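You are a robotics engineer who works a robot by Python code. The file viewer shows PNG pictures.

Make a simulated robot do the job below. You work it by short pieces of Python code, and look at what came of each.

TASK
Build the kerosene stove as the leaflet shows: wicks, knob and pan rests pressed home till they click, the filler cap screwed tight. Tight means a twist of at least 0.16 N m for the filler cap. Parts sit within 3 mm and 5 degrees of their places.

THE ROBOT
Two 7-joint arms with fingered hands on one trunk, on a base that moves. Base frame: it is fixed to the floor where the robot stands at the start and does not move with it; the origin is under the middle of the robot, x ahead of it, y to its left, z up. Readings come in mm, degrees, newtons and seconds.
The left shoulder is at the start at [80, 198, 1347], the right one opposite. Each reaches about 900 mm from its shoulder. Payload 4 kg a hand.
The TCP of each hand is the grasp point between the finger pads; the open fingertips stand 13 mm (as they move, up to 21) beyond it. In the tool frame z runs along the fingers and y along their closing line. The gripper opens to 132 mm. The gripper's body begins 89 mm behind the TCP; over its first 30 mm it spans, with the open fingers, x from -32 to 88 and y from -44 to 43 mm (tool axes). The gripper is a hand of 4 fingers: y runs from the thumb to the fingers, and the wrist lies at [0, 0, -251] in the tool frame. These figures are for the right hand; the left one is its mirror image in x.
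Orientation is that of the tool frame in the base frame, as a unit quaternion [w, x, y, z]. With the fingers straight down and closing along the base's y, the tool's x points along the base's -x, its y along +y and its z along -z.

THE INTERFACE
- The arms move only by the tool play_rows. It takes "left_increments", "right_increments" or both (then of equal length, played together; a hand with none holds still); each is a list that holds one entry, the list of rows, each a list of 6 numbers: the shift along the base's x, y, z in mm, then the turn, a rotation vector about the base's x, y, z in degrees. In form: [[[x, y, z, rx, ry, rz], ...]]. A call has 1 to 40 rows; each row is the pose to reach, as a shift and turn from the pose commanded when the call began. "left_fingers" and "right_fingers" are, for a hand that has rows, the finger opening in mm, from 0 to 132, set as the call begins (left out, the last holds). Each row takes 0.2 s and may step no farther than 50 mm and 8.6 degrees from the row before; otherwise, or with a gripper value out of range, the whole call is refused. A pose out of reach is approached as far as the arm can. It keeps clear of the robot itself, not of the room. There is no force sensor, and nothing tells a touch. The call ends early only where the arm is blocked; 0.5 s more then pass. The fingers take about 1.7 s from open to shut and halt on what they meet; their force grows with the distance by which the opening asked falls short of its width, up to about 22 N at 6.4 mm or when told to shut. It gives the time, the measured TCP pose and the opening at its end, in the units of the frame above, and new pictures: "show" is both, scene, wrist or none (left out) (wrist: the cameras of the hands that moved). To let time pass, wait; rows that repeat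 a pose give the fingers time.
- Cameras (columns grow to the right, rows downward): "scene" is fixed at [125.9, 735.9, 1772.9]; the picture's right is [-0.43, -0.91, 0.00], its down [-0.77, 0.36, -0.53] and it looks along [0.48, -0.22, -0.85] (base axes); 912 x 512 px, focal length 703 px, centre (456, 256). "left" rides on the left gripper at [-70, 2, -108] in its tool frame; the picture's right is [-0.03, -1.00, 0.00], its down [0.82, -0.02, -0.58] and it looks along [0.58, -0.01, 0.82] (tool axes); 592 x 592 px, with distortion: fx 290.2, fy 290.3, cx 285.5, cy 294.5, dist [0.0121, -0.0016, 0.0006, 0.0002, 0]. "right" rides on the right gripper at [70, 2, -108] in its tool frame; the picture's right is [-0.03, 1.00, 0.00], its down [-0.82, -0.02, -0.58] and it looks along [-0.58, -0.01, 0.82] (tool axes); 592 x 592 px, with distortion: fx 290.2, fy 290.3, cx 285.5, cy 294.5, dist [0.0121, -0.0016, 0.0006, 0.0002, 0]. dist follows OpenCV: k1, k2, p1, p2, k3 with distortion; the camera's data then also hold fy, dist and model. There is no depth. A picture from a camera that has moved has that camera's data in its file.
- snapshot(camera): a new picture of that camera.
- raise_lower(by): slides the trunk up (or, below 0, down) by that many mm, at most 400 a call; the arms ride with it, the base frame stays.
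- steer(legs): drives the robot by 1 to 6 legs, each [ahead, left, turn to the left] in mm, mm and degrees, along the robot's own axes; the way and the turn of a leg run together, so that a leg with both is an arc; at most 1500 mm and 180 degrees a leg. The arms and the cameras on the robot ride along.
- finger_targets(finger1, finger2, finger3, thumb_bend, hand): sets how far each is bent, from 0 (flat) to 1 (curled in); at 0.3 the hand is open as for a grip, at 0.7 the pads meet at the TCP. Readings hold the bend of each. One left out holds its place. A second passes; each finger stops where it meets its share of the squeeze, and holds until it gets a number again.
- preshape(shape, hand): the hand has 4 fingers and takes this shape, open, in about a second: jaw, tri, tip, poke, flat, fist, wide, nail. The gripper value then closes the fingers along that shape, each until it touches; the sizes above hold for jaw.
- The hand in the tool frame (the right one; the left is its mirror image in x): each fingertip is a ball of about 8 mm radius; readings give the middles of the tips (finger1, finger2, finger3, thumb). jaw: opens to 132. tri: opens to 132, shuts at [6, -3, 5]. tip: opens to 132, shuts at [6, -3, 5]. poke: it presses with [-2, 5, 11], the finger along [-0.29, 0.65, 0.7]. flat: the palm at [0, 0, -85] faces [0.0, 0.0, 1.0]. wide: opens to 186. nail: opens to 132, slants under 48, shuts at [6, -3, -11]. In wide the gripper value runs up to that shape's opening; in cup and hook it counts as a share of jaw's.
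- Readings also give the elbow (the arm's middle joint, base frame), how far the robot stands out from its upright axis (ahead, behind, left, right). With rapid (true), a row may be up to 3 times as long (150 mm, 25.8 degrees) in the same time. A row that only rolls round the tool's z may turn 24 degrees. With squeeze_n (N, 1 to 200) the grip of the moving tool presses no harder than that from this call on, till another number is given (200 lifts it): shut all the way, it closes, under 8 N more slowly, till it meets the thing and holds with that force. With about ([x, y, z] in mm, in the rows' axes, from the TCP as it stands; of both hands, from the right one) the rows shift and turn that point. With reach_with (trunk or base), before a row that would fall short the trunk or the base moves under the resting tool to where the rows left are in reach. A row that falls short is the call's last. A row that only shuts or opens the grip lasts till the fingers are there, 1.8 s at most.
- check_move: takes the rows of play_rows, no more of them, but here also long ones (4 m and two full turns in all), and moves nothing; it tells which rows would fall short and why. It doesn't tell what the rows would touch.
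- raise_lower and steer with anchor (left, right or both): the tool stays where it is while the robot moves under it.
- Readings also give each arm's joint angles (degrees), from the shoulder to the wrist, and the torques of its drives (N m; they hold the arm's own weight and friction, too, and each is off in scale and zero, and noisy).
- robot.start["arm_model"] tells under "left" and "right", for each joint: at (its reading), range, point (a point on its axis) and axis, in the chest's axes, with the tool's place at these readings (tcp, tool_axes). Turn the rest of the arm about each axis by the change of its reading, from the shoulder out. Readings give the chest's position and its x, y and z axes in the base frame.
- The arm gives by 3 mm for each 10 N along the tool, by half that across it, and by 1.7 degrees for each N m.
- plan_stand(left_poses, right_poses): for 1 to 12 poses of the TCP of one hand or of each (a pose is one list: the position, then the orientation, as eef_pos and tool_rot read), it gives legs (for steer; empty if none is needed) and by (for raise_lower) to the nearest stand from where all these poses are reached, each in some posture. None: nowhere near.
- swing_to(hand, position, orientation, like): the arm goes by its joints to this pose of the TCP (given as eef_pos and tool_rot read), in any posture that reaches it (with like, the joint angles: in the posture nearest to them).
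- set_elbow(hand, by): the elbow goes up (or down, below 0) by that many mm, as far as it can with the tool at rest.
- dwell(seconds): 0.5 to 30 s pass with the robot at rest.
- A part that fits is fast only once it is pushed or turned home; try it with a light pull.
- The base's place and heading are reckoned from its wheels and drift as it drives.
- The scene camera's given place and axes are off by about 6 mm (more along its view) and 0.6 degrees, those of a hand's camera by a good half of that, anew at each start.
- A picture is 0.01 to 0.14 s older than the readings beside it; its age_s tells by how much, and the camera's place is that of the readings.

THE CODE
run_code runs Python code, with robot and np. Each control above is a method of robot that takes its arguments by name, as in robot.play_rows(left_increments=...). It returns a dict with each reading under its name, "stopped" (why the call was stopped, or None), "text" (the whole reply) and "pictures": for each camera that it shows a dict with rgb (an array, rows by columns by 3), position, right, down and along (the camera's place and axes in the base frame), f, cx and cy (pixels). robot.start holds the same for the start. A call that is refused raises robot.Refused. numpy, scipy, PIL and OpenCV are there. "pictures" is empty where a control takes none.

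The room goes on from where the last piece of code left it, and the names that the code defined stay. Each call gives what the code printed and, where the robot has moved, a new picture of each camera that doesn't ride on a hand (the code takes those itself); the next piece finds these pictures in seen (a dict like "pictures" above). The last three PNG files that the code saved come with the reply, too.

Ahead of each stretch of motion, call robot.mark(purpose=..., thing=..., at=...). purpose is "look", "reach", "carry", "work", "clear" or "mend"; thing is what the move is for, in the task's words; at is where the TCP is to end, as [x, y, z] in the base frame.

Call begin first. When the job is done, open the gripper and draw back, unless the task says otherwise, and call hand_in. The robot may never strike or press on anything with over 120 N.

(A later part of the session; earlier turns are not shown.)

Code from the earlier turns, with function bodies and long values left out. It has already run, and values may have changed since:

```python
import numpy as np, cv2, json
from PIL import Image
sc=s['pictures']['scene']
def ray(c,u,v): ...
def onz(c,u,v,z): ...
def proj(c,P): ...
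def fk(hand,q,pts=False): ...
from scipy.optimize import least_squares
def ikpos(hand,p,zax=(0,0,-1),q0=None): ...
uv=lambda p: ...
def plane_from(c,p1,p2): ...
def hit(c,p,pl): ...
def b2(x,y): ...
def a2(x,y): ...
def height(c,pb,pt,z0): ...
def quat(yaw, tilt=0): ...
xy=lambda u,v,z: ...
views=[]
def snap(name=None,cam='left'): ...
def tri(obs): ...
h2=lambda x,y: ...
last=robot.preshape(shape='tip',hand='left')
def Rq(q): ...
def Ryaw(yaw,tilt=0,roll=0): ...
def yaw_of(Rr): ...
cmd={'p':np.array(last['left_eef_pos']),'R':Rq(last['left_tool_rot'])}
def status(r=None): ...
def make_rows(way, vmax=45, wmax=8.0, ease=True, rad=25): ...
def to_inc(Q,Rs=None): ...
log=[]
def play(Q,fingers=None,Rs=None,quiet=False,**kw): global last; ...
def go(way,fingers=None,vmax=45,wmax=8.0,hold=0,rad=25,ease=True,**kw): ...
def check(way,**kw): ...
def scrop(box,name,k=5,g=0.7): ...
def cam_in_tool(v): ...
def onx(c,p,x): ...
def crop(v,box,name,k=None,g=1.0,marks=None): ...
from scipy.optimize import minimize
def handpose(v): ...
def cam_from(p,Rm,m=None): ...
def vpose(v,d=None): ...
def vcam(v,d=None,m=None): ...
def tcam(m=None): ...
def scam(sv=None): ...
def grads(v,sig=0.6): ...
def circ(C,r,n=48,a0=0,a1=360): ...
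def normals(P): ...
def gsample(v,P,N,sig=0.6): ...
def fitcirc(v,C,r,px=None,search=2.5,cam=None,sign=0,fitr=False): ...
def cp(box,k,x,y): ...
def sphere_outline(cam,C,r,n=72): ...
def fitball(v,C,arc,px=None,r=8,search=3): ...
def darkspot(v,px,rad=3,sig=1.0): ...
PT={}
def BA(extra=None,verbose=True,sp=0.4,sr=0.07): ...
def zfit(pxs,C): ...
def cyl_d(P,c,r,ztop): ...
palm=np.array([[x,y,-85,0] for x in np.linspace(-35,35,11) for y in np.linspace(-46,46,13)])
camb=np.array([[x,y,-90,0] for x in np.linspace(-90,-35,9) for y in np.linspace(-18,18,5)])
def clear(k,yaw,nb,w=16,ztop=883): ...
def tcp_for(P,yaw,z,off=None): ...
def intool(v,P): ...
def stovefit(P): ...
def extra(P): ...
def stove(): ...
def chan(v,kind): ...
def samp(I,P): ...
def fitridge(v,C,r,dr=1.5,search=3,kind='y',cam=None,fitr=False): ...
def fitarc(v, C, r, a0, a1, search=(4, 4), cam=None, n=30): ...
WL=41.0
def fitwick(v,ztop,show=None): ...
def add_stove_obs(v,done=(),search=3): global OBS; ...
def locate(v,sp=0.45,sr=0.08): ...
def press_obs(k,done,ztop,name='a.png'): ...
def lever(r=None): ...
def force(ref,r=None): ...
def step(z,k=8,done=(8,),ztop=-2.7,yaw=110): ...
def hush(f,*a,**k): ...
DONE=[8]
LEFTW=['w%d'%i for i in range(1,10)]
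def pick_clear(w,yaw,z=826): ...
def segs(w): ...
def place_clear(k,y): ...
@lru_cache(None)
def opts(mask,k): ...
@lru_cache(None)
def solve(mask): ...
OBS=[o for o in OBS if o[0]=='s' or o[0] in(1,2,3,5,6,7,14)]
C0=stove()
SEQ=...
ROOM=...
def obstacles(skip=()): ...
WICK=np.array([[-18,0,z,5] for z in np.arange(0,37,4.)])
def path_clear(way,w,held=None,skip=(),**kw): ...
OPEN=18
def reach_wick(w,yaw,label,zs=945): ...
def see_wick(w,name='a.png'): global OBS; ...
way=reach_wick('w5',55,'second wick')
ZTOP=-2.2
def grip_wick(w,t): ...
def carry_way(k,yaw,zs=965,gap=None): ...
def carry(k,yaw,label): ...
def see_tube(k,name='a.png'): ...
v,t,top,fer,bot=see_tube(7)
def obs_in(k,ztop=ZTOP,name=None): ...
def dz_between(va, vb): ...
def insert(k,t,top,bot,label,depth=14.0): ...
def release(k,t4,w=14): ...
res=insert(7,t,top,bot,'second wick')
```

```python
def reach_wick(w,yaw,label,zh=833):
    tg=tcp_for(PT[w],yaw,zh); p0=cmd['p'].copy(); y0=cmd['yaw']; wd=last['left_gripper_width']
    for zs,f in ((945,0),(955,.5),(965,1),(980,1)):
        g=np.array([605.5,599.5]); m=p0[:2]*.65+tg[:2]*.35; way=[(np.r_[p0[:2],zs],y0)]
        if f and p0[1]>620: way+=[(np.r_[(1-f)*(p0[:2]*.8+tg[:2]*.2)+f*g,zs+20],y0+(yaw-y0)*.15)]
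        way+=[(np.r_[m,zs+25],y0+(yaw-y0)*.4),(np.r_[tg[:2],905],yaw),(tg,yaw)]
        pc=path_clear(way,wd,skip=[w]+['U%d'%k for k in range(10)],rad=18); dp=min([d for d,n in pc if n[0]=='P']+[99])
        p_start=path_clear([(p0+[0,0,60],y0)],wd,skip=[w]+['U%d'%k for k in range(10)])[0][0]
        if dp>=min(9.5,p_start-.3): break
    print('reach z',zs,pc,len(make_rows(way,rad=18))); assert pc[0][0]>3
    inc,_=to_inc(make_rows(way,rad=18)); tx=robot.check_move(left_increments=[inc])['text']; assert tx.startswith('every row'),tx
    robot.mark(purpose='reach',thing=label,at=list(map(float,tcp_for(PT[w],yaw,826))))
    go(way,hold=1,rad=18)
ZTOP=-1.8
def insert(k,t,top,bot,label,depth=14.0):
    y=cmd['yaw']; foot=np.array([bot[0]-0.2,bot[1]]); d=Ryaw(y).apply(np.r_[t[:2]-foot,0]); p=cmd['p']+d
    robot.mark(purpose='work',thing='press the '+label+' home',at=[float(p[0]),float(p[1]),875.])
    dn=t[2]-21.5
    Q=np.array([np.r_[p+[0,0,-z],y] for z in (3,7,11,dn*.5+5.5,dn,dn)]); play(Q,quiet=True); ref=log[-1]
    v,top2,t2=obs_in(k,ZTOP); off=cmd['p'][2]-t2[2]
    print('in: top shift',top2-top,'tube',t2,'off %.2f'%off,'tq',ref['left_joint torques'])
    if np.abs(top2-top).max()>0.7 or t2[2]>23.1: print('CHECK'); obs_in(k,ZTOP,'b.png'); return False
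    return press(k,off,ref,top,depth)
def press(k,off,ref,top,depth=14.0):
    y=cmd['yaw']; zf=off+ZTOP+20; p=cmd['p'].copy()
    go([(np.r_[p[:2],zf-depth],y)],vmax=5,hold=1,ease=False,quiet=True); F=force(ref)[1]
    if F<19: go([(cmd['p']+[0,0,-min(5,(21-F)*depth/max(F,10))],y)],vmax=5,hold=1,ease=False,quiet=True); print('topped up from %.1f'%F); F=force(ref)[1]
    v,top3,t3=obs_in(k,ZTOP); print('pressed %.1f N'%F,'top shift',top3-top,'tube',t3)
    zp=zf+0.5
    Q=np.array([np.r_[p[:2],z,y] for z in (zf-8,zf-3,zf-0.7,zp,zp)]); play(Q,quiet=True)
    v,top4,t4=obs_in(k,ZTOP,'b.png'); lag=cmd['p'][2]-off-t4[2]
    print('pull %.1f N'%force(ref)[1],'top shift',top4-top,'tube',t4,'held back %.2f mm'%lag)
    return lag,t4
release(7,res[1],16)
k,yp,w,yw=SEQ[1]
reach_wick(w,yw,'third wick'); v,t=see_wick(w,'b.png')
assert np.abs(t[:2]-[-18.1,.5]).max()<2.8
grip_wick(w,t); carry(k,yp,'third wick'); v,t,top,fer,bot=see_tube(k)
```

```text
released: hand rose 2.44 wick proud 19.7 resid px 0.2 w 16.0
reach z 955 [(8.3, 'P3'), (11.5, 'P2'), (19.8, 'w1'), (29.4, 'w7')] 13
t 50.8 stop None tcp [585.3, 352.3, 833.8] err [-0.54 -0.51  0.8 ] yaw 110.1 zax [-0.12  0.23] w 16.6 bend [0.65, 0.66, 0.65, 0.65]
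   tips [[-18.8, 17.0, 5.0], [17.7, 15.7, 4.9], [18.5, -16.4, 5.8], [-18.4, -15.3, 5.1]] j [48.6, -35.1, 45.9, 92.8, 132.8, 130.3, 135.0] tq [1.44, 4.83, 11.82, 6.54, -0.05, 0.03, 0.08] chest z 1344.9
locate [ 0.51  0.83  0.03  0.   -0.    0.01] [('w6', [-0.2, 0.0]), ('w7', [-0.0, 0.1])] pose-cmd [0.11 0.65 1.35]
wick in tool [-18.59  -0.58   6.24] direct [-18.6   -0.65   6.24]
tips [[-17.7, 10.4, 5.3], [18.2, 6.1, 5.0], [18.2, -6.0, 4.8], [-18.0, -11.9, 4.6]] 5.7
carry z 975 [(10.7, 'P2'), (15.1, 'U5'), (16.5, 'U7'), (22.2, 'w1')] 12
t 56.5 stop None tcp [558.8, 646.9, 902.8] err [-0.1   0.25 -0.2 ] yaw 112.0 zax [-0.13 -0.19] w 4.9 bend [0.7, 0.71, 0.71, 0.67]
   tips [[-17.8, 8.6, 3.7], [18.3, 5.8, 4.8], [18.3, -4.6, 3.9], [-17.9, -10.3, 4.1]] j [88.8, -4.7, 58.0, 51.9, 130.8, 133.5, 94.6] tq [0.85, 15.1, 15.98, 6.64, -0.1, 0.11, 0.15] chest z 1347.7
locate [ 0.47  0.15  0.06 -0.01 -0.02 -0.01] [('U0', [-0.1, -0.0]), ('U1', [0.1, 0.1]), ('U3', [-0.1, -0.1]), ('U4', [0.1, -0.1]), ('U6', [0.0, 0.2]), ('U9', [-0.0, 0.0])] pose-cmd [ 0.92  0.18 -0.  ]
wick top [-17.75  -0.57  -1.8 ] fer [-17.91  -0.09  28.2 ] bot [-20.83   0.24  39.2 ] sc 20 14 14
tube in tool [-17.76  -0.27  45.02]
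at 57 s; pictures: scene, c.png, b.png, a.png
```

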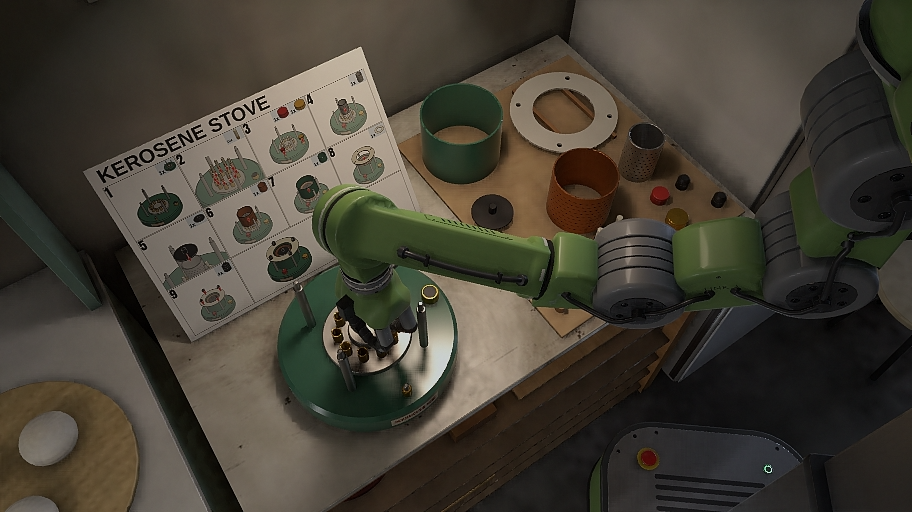

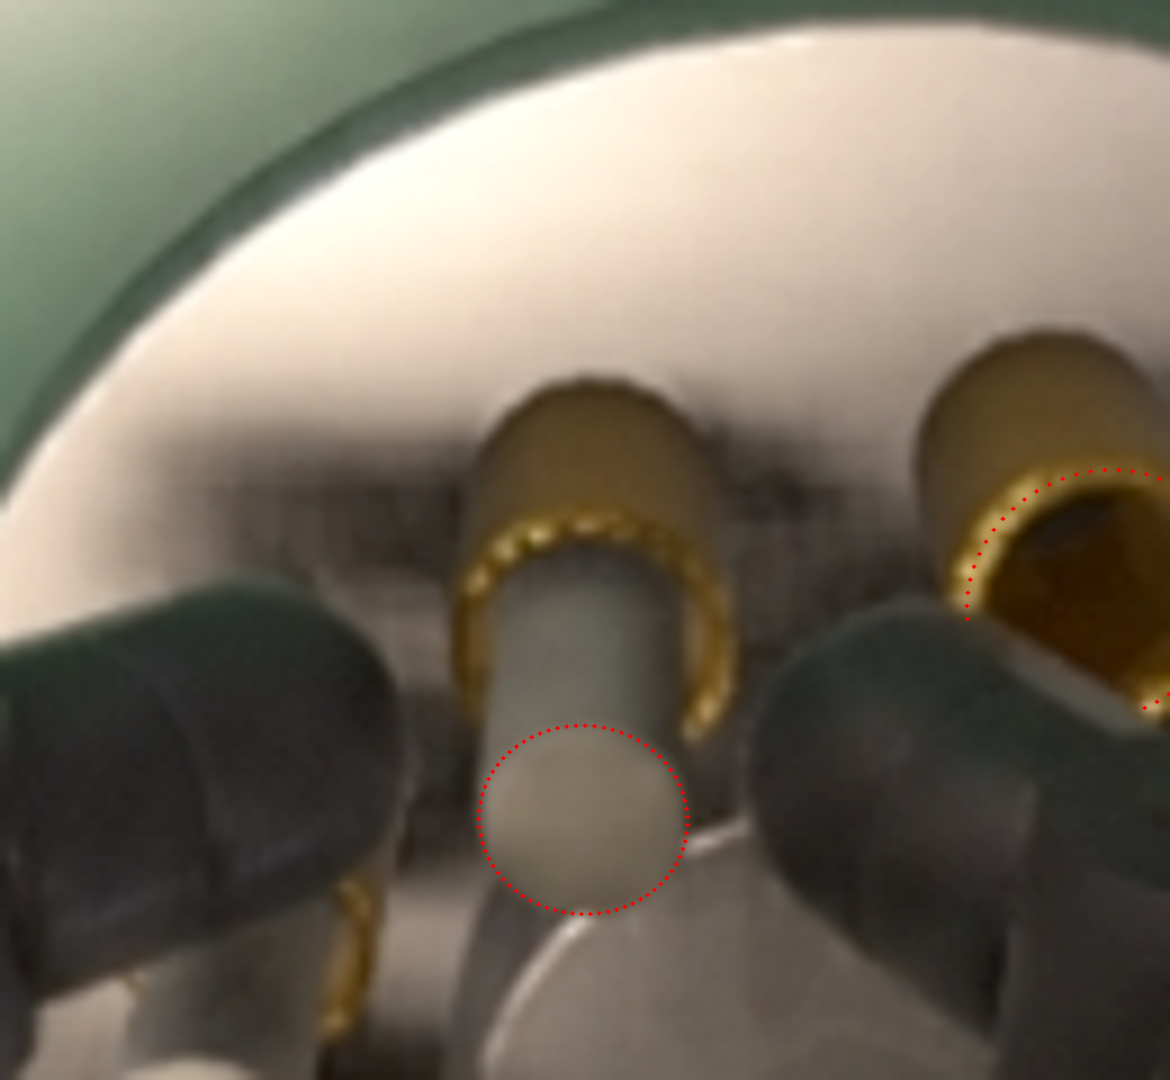

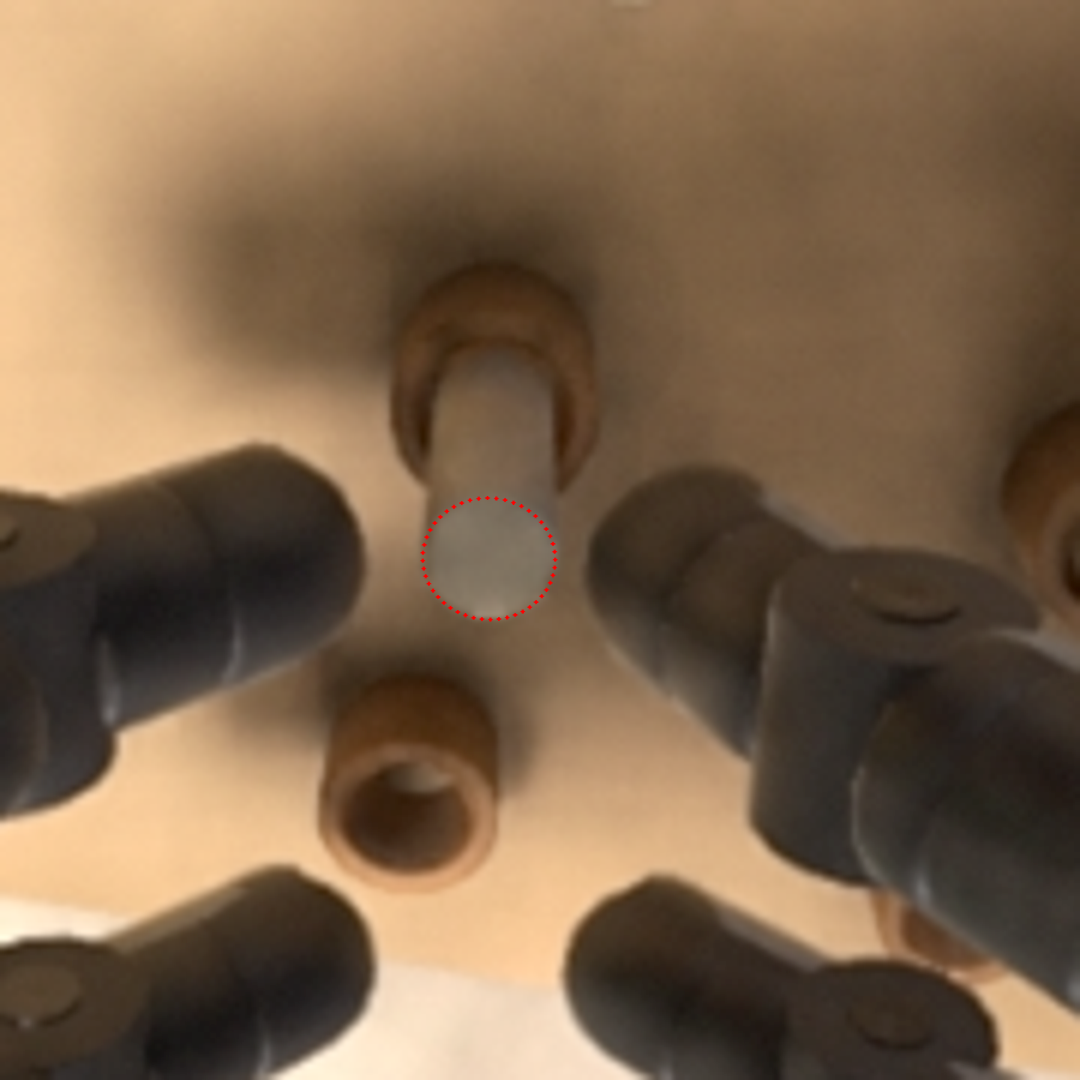

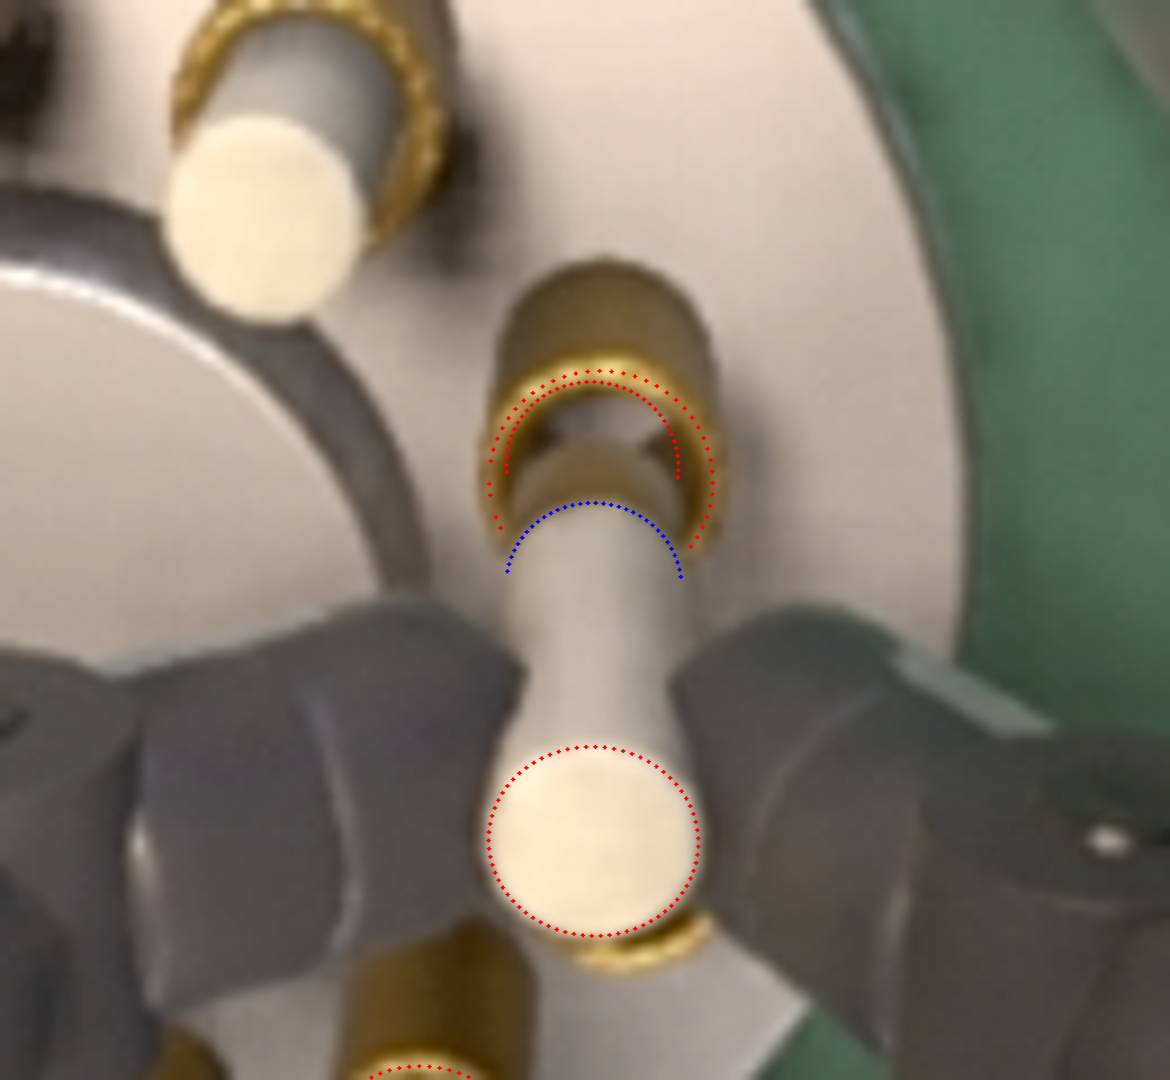

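```python
def fitwick(v,ztop,show=None):
    top,P1,s1=fitarc(v,[-18,0.3,ztop],4.75,0,359); fer,P3,s3=fitarc(v,[-18,0.2,ztop+30],4.8,100,260,(3,2.5))
    pr=fer+(fer-top)*11/30*0.7; pr[2]=ztop+WL; pr[0]+=0.2
    bot,P2,s2=fitarc(v,pr,5.0,85,275,(.5,1))
    if np.abs(bot-pr).max()>0.6: print('foot fit dropped',bot); bot=pr
    print('wick top',top,'fer',fer,'bot',bot,'sc %.0f %.0f %.0f'%(s1,s3,s2)); return top,fer,bot,[P1,P2,(P3,(0,0,255))]
top,fer,bot,m2=fitwick(v,ZTOP); crop(v,(215,160,345,280),'a.png',9,0.8,m2)
res=insert(k,t,top,bot,'third wick')
```

```text
wick top [-17.75  -0.57  -1.8 ] fer [-17.91  -0.09  28.2 ] bot [-17.61   0.04  39.2 ] sc 20 14 9
in: top shift [-0.18  0.   -0.  ] tube [-17.41   0.42  22.34] off 857.14 tq [0.86, 14.54, 15.39, 6.42, -0.04, 0.12, 0.12]
pressed 20.7 N top shift [ 1.26  0.42 -0.  ] tube [-18.25  -0.15  14.67]
pull -3.7 N top shift [ 0.25  0.49 -0.  ] tube [-18.09   0.12  16.84] held back 1.86 mm
at 60 s; pictures: scene, a.png, b.png
```

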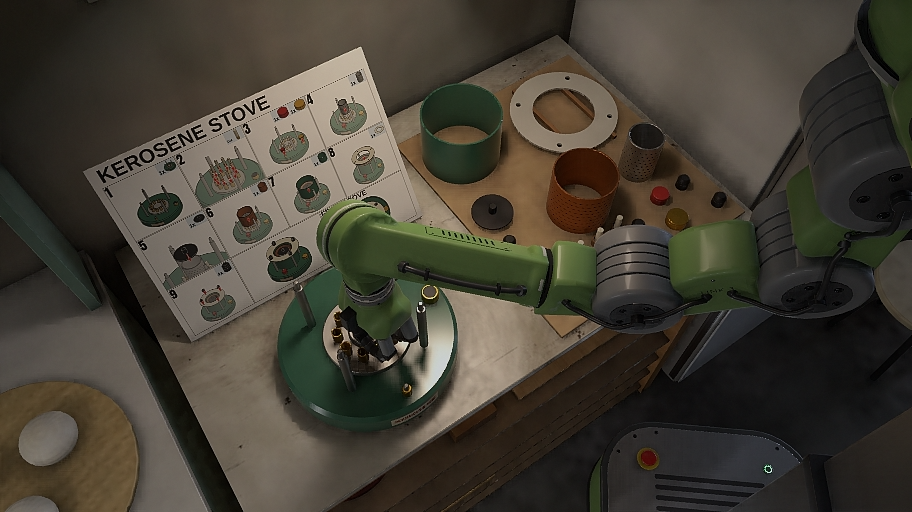

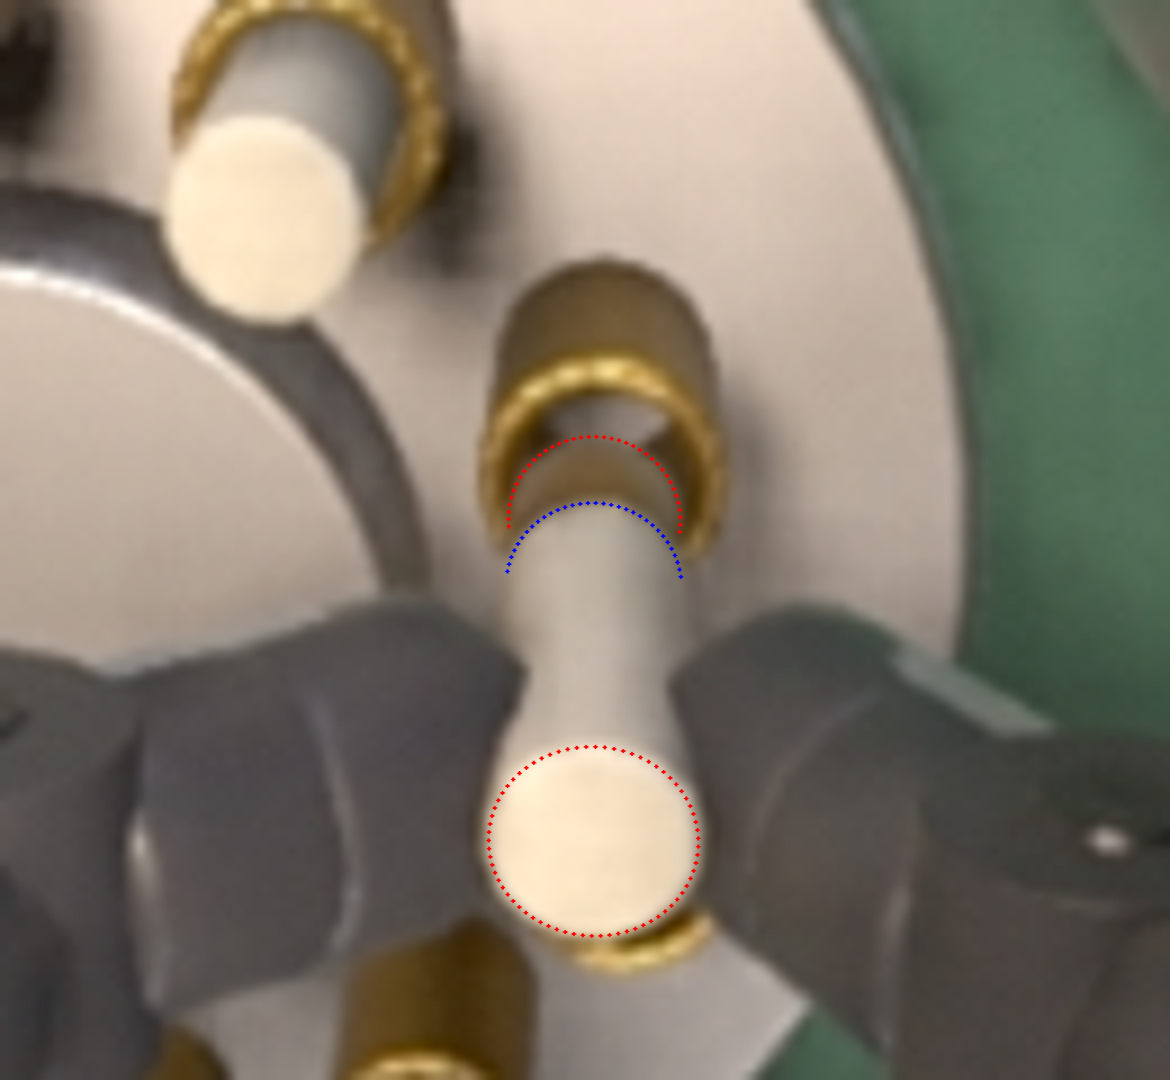

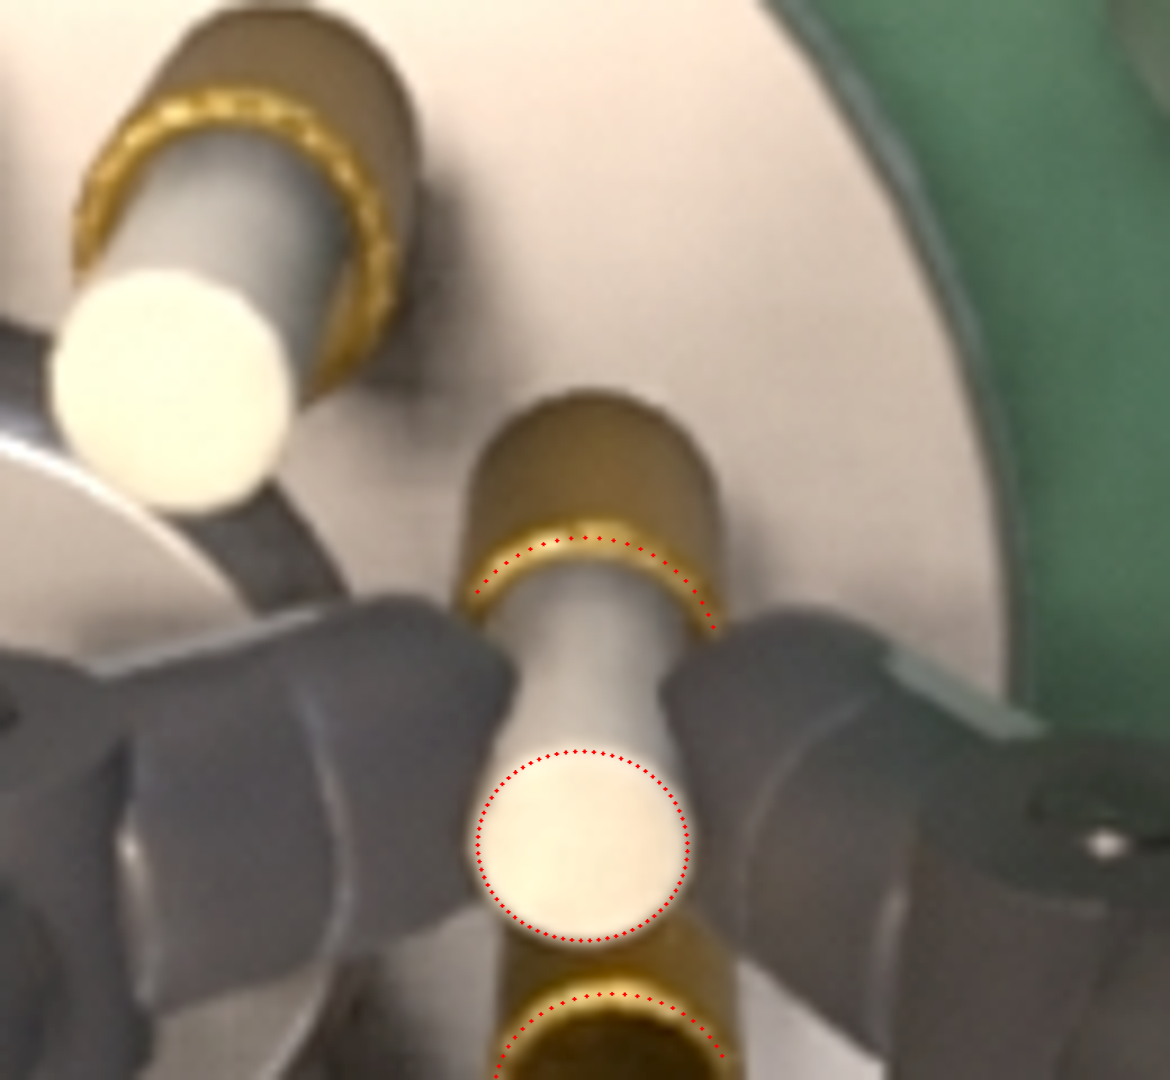

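```python
def fit3d(vs,C,r,ks=(1,1,1,1),span=3,arc=(0,360),n=120,masks=None,sig=0.7):
    # horizontal circle (x,y,z,r) against the edges of several pictures
    cams=[vcam(v) for v in vs]; x0=np.r_[C,r].astype(float); idx=np.nonzero(ks)[0]
    def sco(y,sig):
        x=x0.copy(); x[idx]=y; tot=0
        for v,c in zip(vs,cams):
            P=proj(c,circ(x[:3],x[3],n)); N=normals(P); h,w=v['rgb'].shape[:2]; ok=(P[:,0]>2)&(P[:,0]<w-3)&(P[:,1]>2)&(P[:,1]<h-3)
            if masks: ok&=masks(v,P)
            tot+=np.sum(np.linalg.norm(gsample(v,P[ok],N[ok],sig),axis=-1)**.7)/n
        return -tot
    y=x0[idx]
    for sg,st in ((1.5,span),(sig,0.7)):
        y=minimize(sco,y,args=(sg,),method='Nelder-Mead',options=dict(initial_simplex=np.vstack([y,y+np.eye(len(y))*st]),xatol=.02,fatol=1e-3,maxiter=1500)).x
    x=x0.copy(); x[idx]=y; return x,-sco(y,sig)
def rimpts(obs,x0,fix=None):
    # obs: list of (view,[pixels]) on one horizontal circle -> x,y,z,r
    def f(x):
        z=x[2] if fix is None else fix
        return np.array([np.linalg.norm(onz(vcam(v),*p,z)[:2]-x[:2])-x[3] for v,ps in obs for p in ps]+[1e-3*(x[2]-(x0[2] if fix is None else fix))])
    r_=least_squares(f,x0); return r_.x,r_.fun[:-1].round(1)
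sc_=dict(sc); v1=views[1]
x,e=rimpts([(sc_,[b2(612,490),b2(740,393),b2(877,505),b2(750,600),b2(650,568),b2(840,570),b2(835,425),b2(655,418)]),(v1,[h2(685,60),h2(700,150),h2(745,207),h2(820,227),h2(900,212),h2(985,140),h2(1050,30)])],[682,243,880,52]); print(x,e)
x,scv=fit3d([sc_,v1],x[:3],x[3],span=1); print(x,scv); ORANGE=x
crop(v1,(300,0,560,140),'a.png',5,1,[proj(vcam(v1),circ(x[:3],x[3],90)),(proj(vcam(v1),circ(np.r_[x[:2],786.3],x[3],90)),(0,0,255))])
crop(sc_,(530,130,640,245),'b.png',10,.7,[proj(scam(),circ(x[:3],x[3],90)),(proj(scam(),circ(np.r_[x[:2],786.3],x[3],90)),(0,0,255))])
ROOM['orange']=(x[:3],x[3]+.5,x[2]+1)
for w,ys in (('w7',(85,95,100,105,110,120)),('w8',(-195,-188,-180,-170,-160,100,110)),('w9',(-195,-185,-175,-165,-155,-145))):
    out=[]
    for y in ys:
        F=np.vstack([segs(-5),segs(16),palm,camb]); P=tcp_for(PT[w],y,826)+Ryaw(y).apply(F[:,:3]); out.append((y,round(float((cyl_d(P,*ROOM['orange'])-F[:,3]).min()),1),round(float((cyl_d(P,*ROOM['rest1'])-F[:,3]).min()),1)))
    print(w,out)
```

```text
[681.24 245.37 882.31  52.62] [-0.4  0.1  0.4 -0.3  1.7 -1.6  1.5 -1.9 -0.2  1.2  0.6 -1.4  0.3  0.1 -0. ]
[681.23 244.25 884.66  51.11] 18.068441300109157
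w7 [(85, -1.0, 93.6), (95, 4.5, 93.7), (100, 7.5, 92.5), (105, 10.8, 90.9), (110, 14.2, 89.1), (120, 21.2, 84.7)]
w8 [(-195, 14.4, 32.1), (-188, 16.0, 31.6), (-180, 14.7, 31.7), (-170, 9.6, 32.5), (-160, 3.8, 27.0), (100, -12.0, 51.0), (110, -12.0, 48.2)]
w9 [(-195, -6.5, 3.8), (-185, 0.5, 4.6), (-175, 6.6, 5.9), (-165, 12.4, 3.9), (-155, 15.3, 2.0), (-145, 13.4, 2.0)]
at 60 s; pictures: a.png, b.png
```

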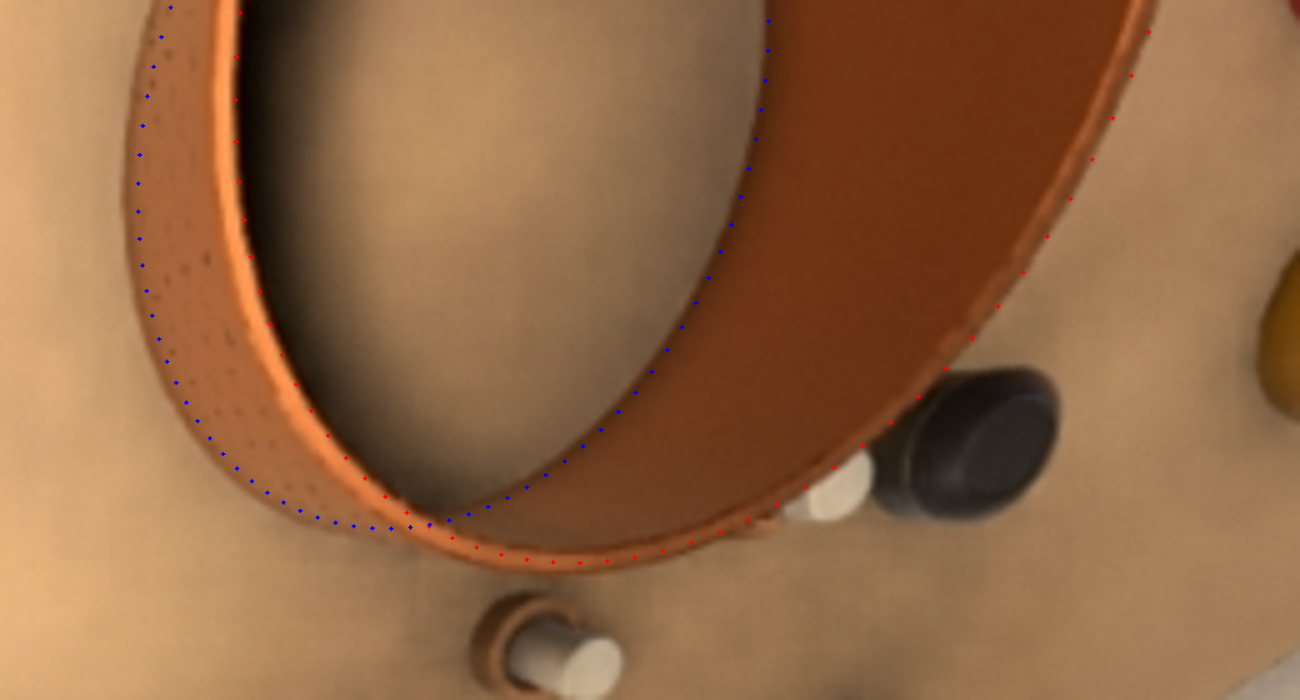

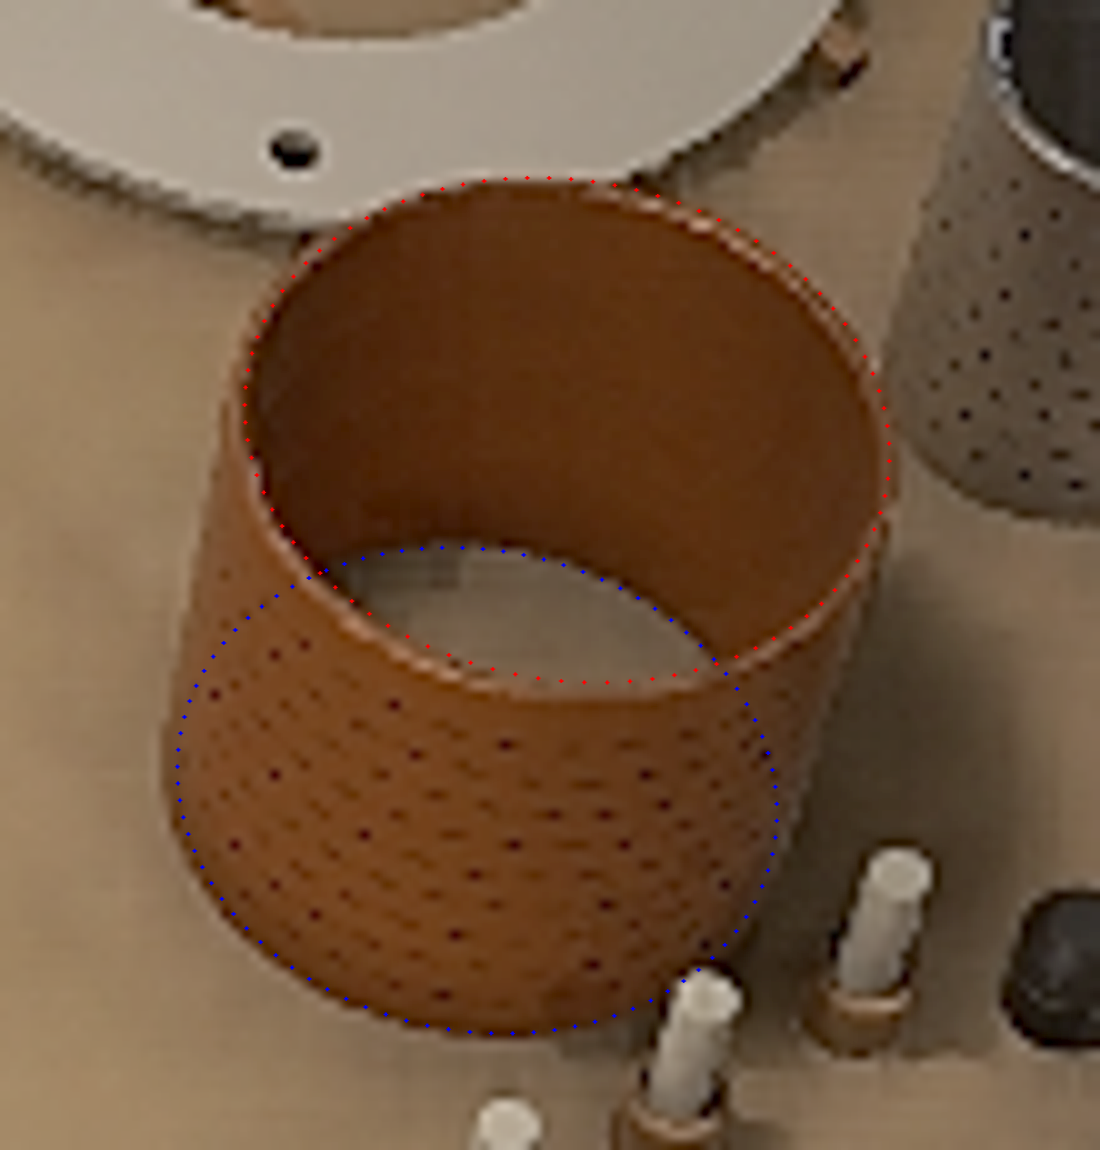

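```python
ROOM['orange']=(np.array([681.2,245,0]),54,884)
release(k,res[1],16)
k,yp,w,yw=9,85,'w7',108
reach_wick(w,yw,'fourth wick'); v,t=see_wick(w,'b.png')
assert np.abs(t[:2]-[-18.1,.5]).max()<2.8
grip_wick(w,t); carry(k,yp,'fourth wick'); v,t,top,fer,bot=see_tube(k)
```

```text
released: hand rose 2.02 wick proud 19.7 resid px 0.2 w 15.8
reach z 965 [(8.6, 'P2'), (9.8, 'orange'), (17.2, 'w1'), (19.4, 'w2')] 14
t 65.1 stop None tcp [593.0, 309.9, 835.3] err [-0.68 -1.76  2.3 ] yaw 108.2 zax [-0.28  0.2 ] w 16.5 bend [0.65, 0.65, 0.65, 0.65]
   tips [[-17.5, 16.3, 4.7], [17.9, 15.2, 5.0], [17.6, -16.0, 5.0], [-18.3, -16.4, 4.5]] j [39.5, -32.2, 40.1, 97.0, 131.0, 132.7, 140.6] tq [1.41, 3.97, 11.42, 6.89, -0.03, 0.01, 0.14] chest z 1346.3
locate [-0.01  0.69 -0.36  0.    0.    0.02] [('w7', [0.5, -0.7]), ('w8', [-0.2, 0.2])] pose-cmd [-0.36 -0.84  2.17]
wick in tool [-17.35   0.34   7.03] direct [-17.03   0.56   7.03]
tips [[-18.1, 9.8, 5.0], [17.7, 5.0, 3.1], [18.1, -5.1, 2.7], [-18.3, -9.0, 4.7]] 2.6
carry z 975 [(10.4, 'P3'), (12.1, 'orange'), (15.2, 'U0'), (15.8, 'U8')] 13
t 71.4 stop None tcp [634.5, 657.9, 904.3] err [ 0.35 -0.52  1.3 ] yaw 85.1 zax [-0.32  0.01] w 1.4 bend [0.72, 0.72, 0.72, 0.72]
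   tips [[-18.4, 4.3, 2.9], [17.7, 5.0, 3.1], [18.1, -5.1, 2.7], [-17.8, -3.9, 3.4]] j [82.0, 10.9, 46.1, 45.2, 134.0, 128.2, 77.9] tq [0.77, 18.87, 16.8, 6.82, -0.1, 0.06, 0.11] chest z 1352.3
locate [-0.28  0.39 -0.39 -0.01 -0.01  0.01] [('U1', [0.1, -0.1]), ('U2', [-0.1, -0.1]), ('U4', [0.1, -0.2]), ('U5', [-0.1, 0.1]), ('U9', [0.1, 0.2])] pose-cmd [ 0.09 -0.24  1.01]
wick top [-17.53   1.92  -1.8 ] fer [-21.78  -1.57  28.2 ] bot [-23.15  -2.26  39.2 ] sc 4 11 9
tube in tool [-17.86   0.6   45.97]
at 71 s; pictures: scene, c.png, b.png, a.png
```

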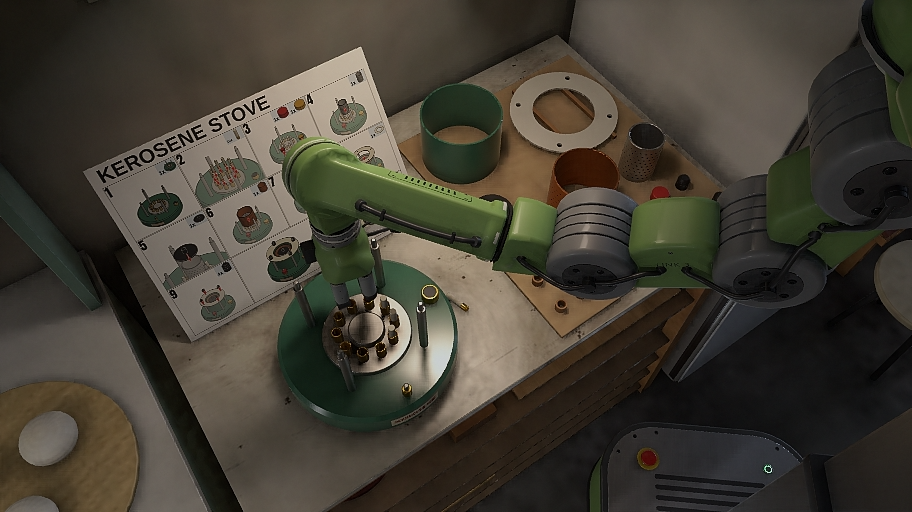

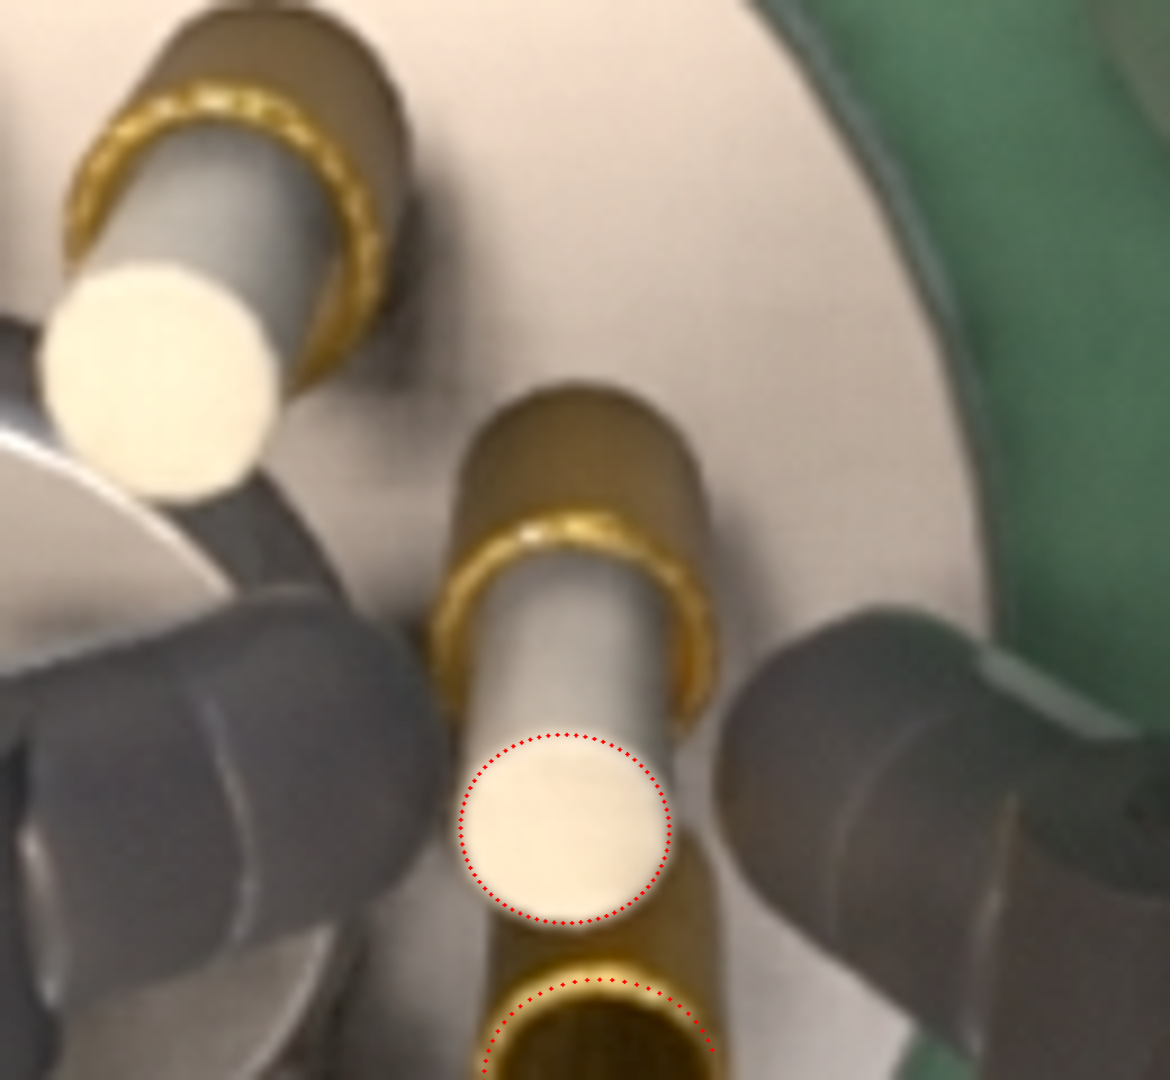

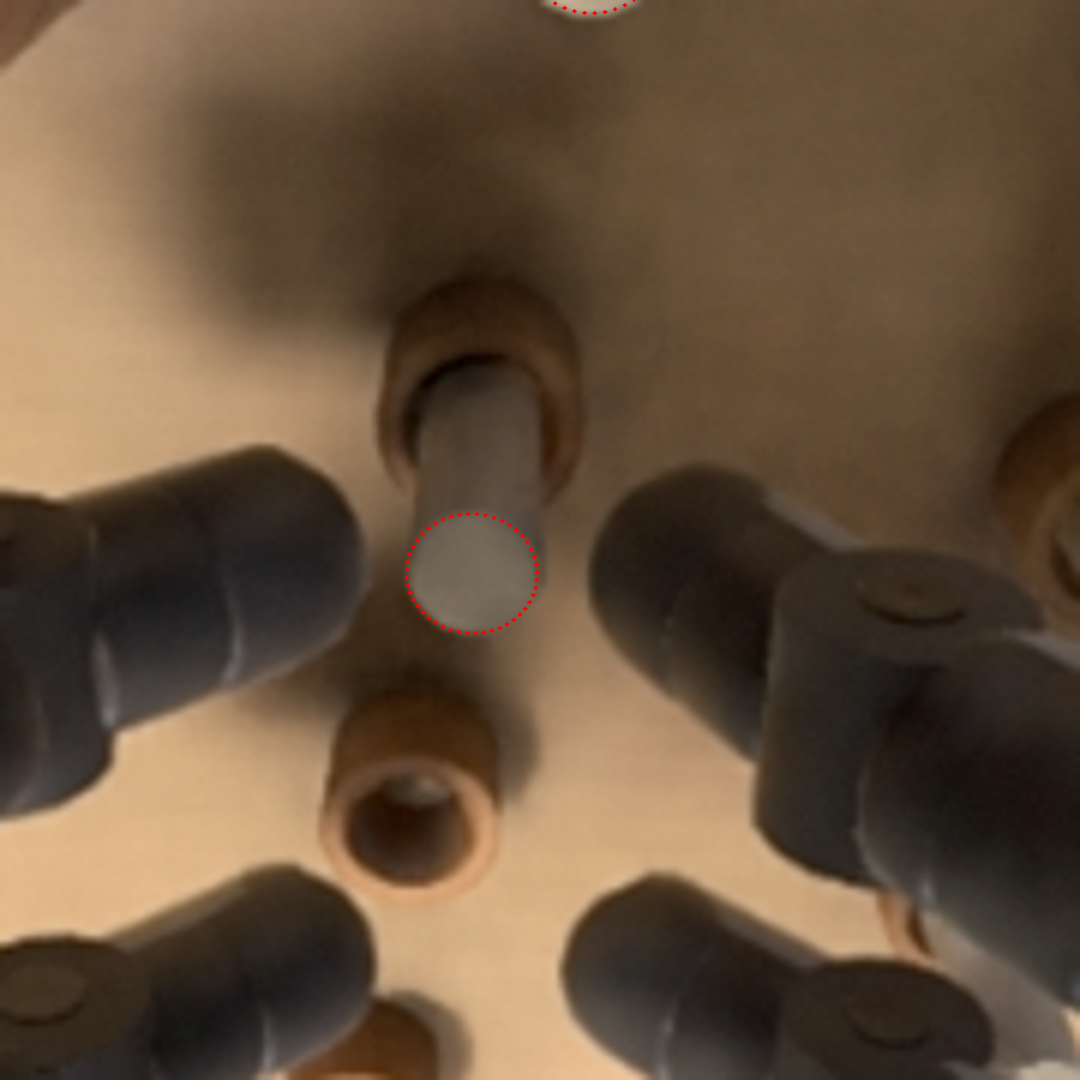

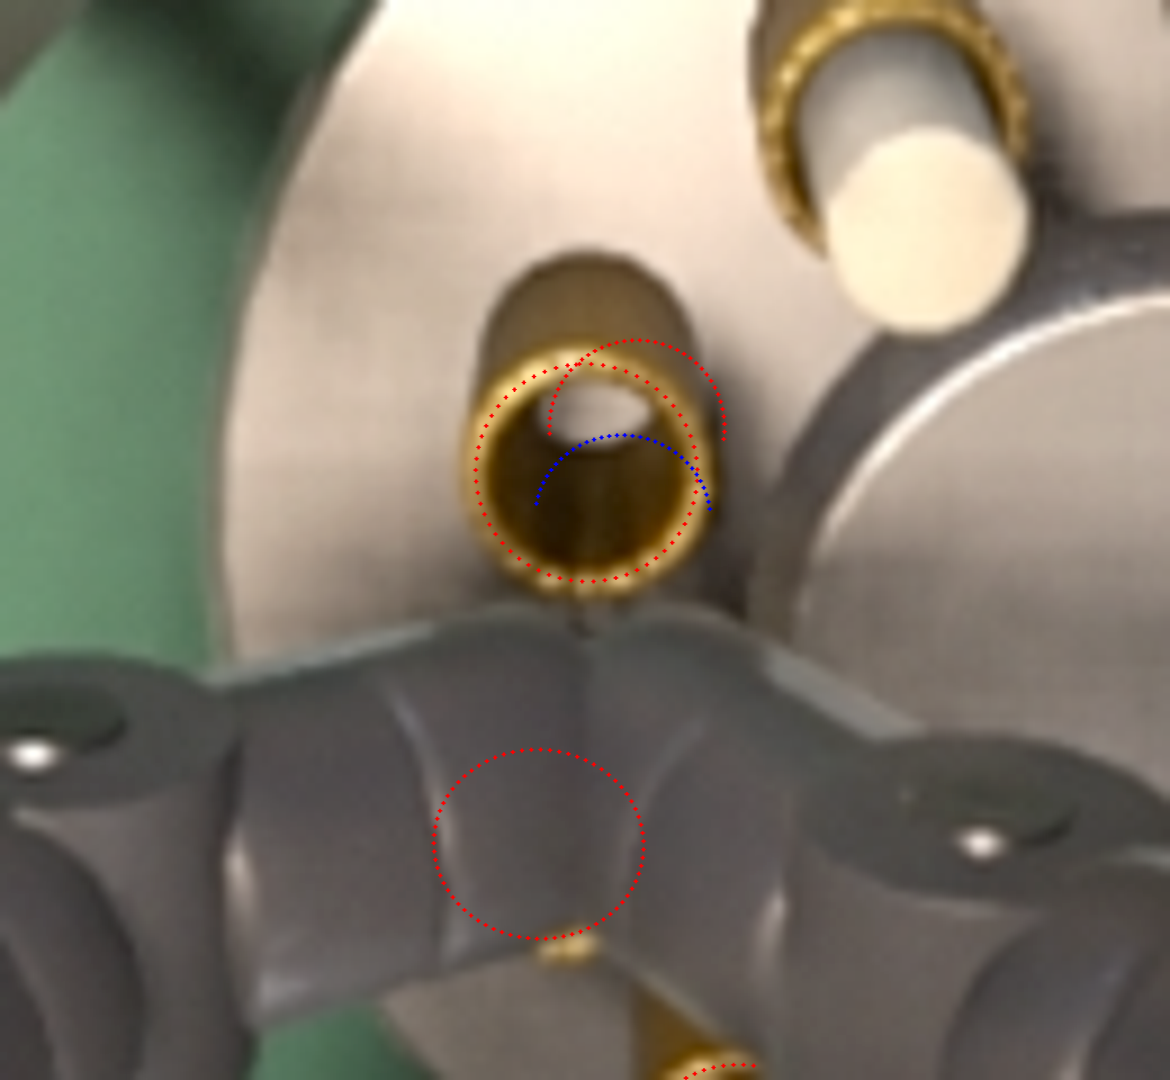

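```python
p=scrop((410,260,510,350),'a.png',12)
Image.fromarray(views[-1]['rgb']).resize((1184,1184),Image.BICUBIC).save('L.png')
p2=scrop((500,130,680,340),'b.png',6)
for l in log[-4:]: print(l['time'],l['left_eef_pos'],l['left_joint angles'],l['left_fingertips'],l['left_bend'],l['left_gripper_width'])
```

```text
65.1 [593.0, 309.9, 835.3] [39.5, -32.2, 40.1, 97.0, 131.0, 132.7, 140.6] [[-17.5, 16.3, 4.7], [17.9, 15.2, 5.0], [17.6, -16.0, 5.0], [-18.3, -16.4, 4.5]] [0.65, 0.65, 0.65, 0.65] 16.5
66.3 [593.2, 312.3, 823.6] [39.9, -31.4, 38.4, 96.6, 132.6, 130.4, 141.7] [[-17.5, 16.3, 4.7], [17.9, 15.2, 5.0], [17.6, -16.0, 5.0], [-18.3, -16.4, 4.5]] [0.65, 0.65, 0.65, 0.65] 16.5
67.5 [593.2, 312.3, 823.6] [39.9, -31.4, 38.3, 96.6, 132.6, 130.4, 141.7] [[-18.1, 9.8, 5.0], [17.7, 5.0, 3.1], [18.1, -5.1, 2.7], [-18.3, -9.0, 4.7]] [0.69, 0.72, 0.72, 0.69] 2.6
71.4 [634.5, 657.9, 904.3] [82.0, 10.9, 46.1, 45.2, 134.0, 128.2, 77.9] [[-18.4, 4.3, 2.9], [17.7, 5.0, 3.1], [18.1, -5.1, 2.7], [-17.8, -3.9, 3.4]] [0.72, 0.72, 0.72, 0.72] 1.4
at 71 s; pictures: a.png, L.png, b.png
```

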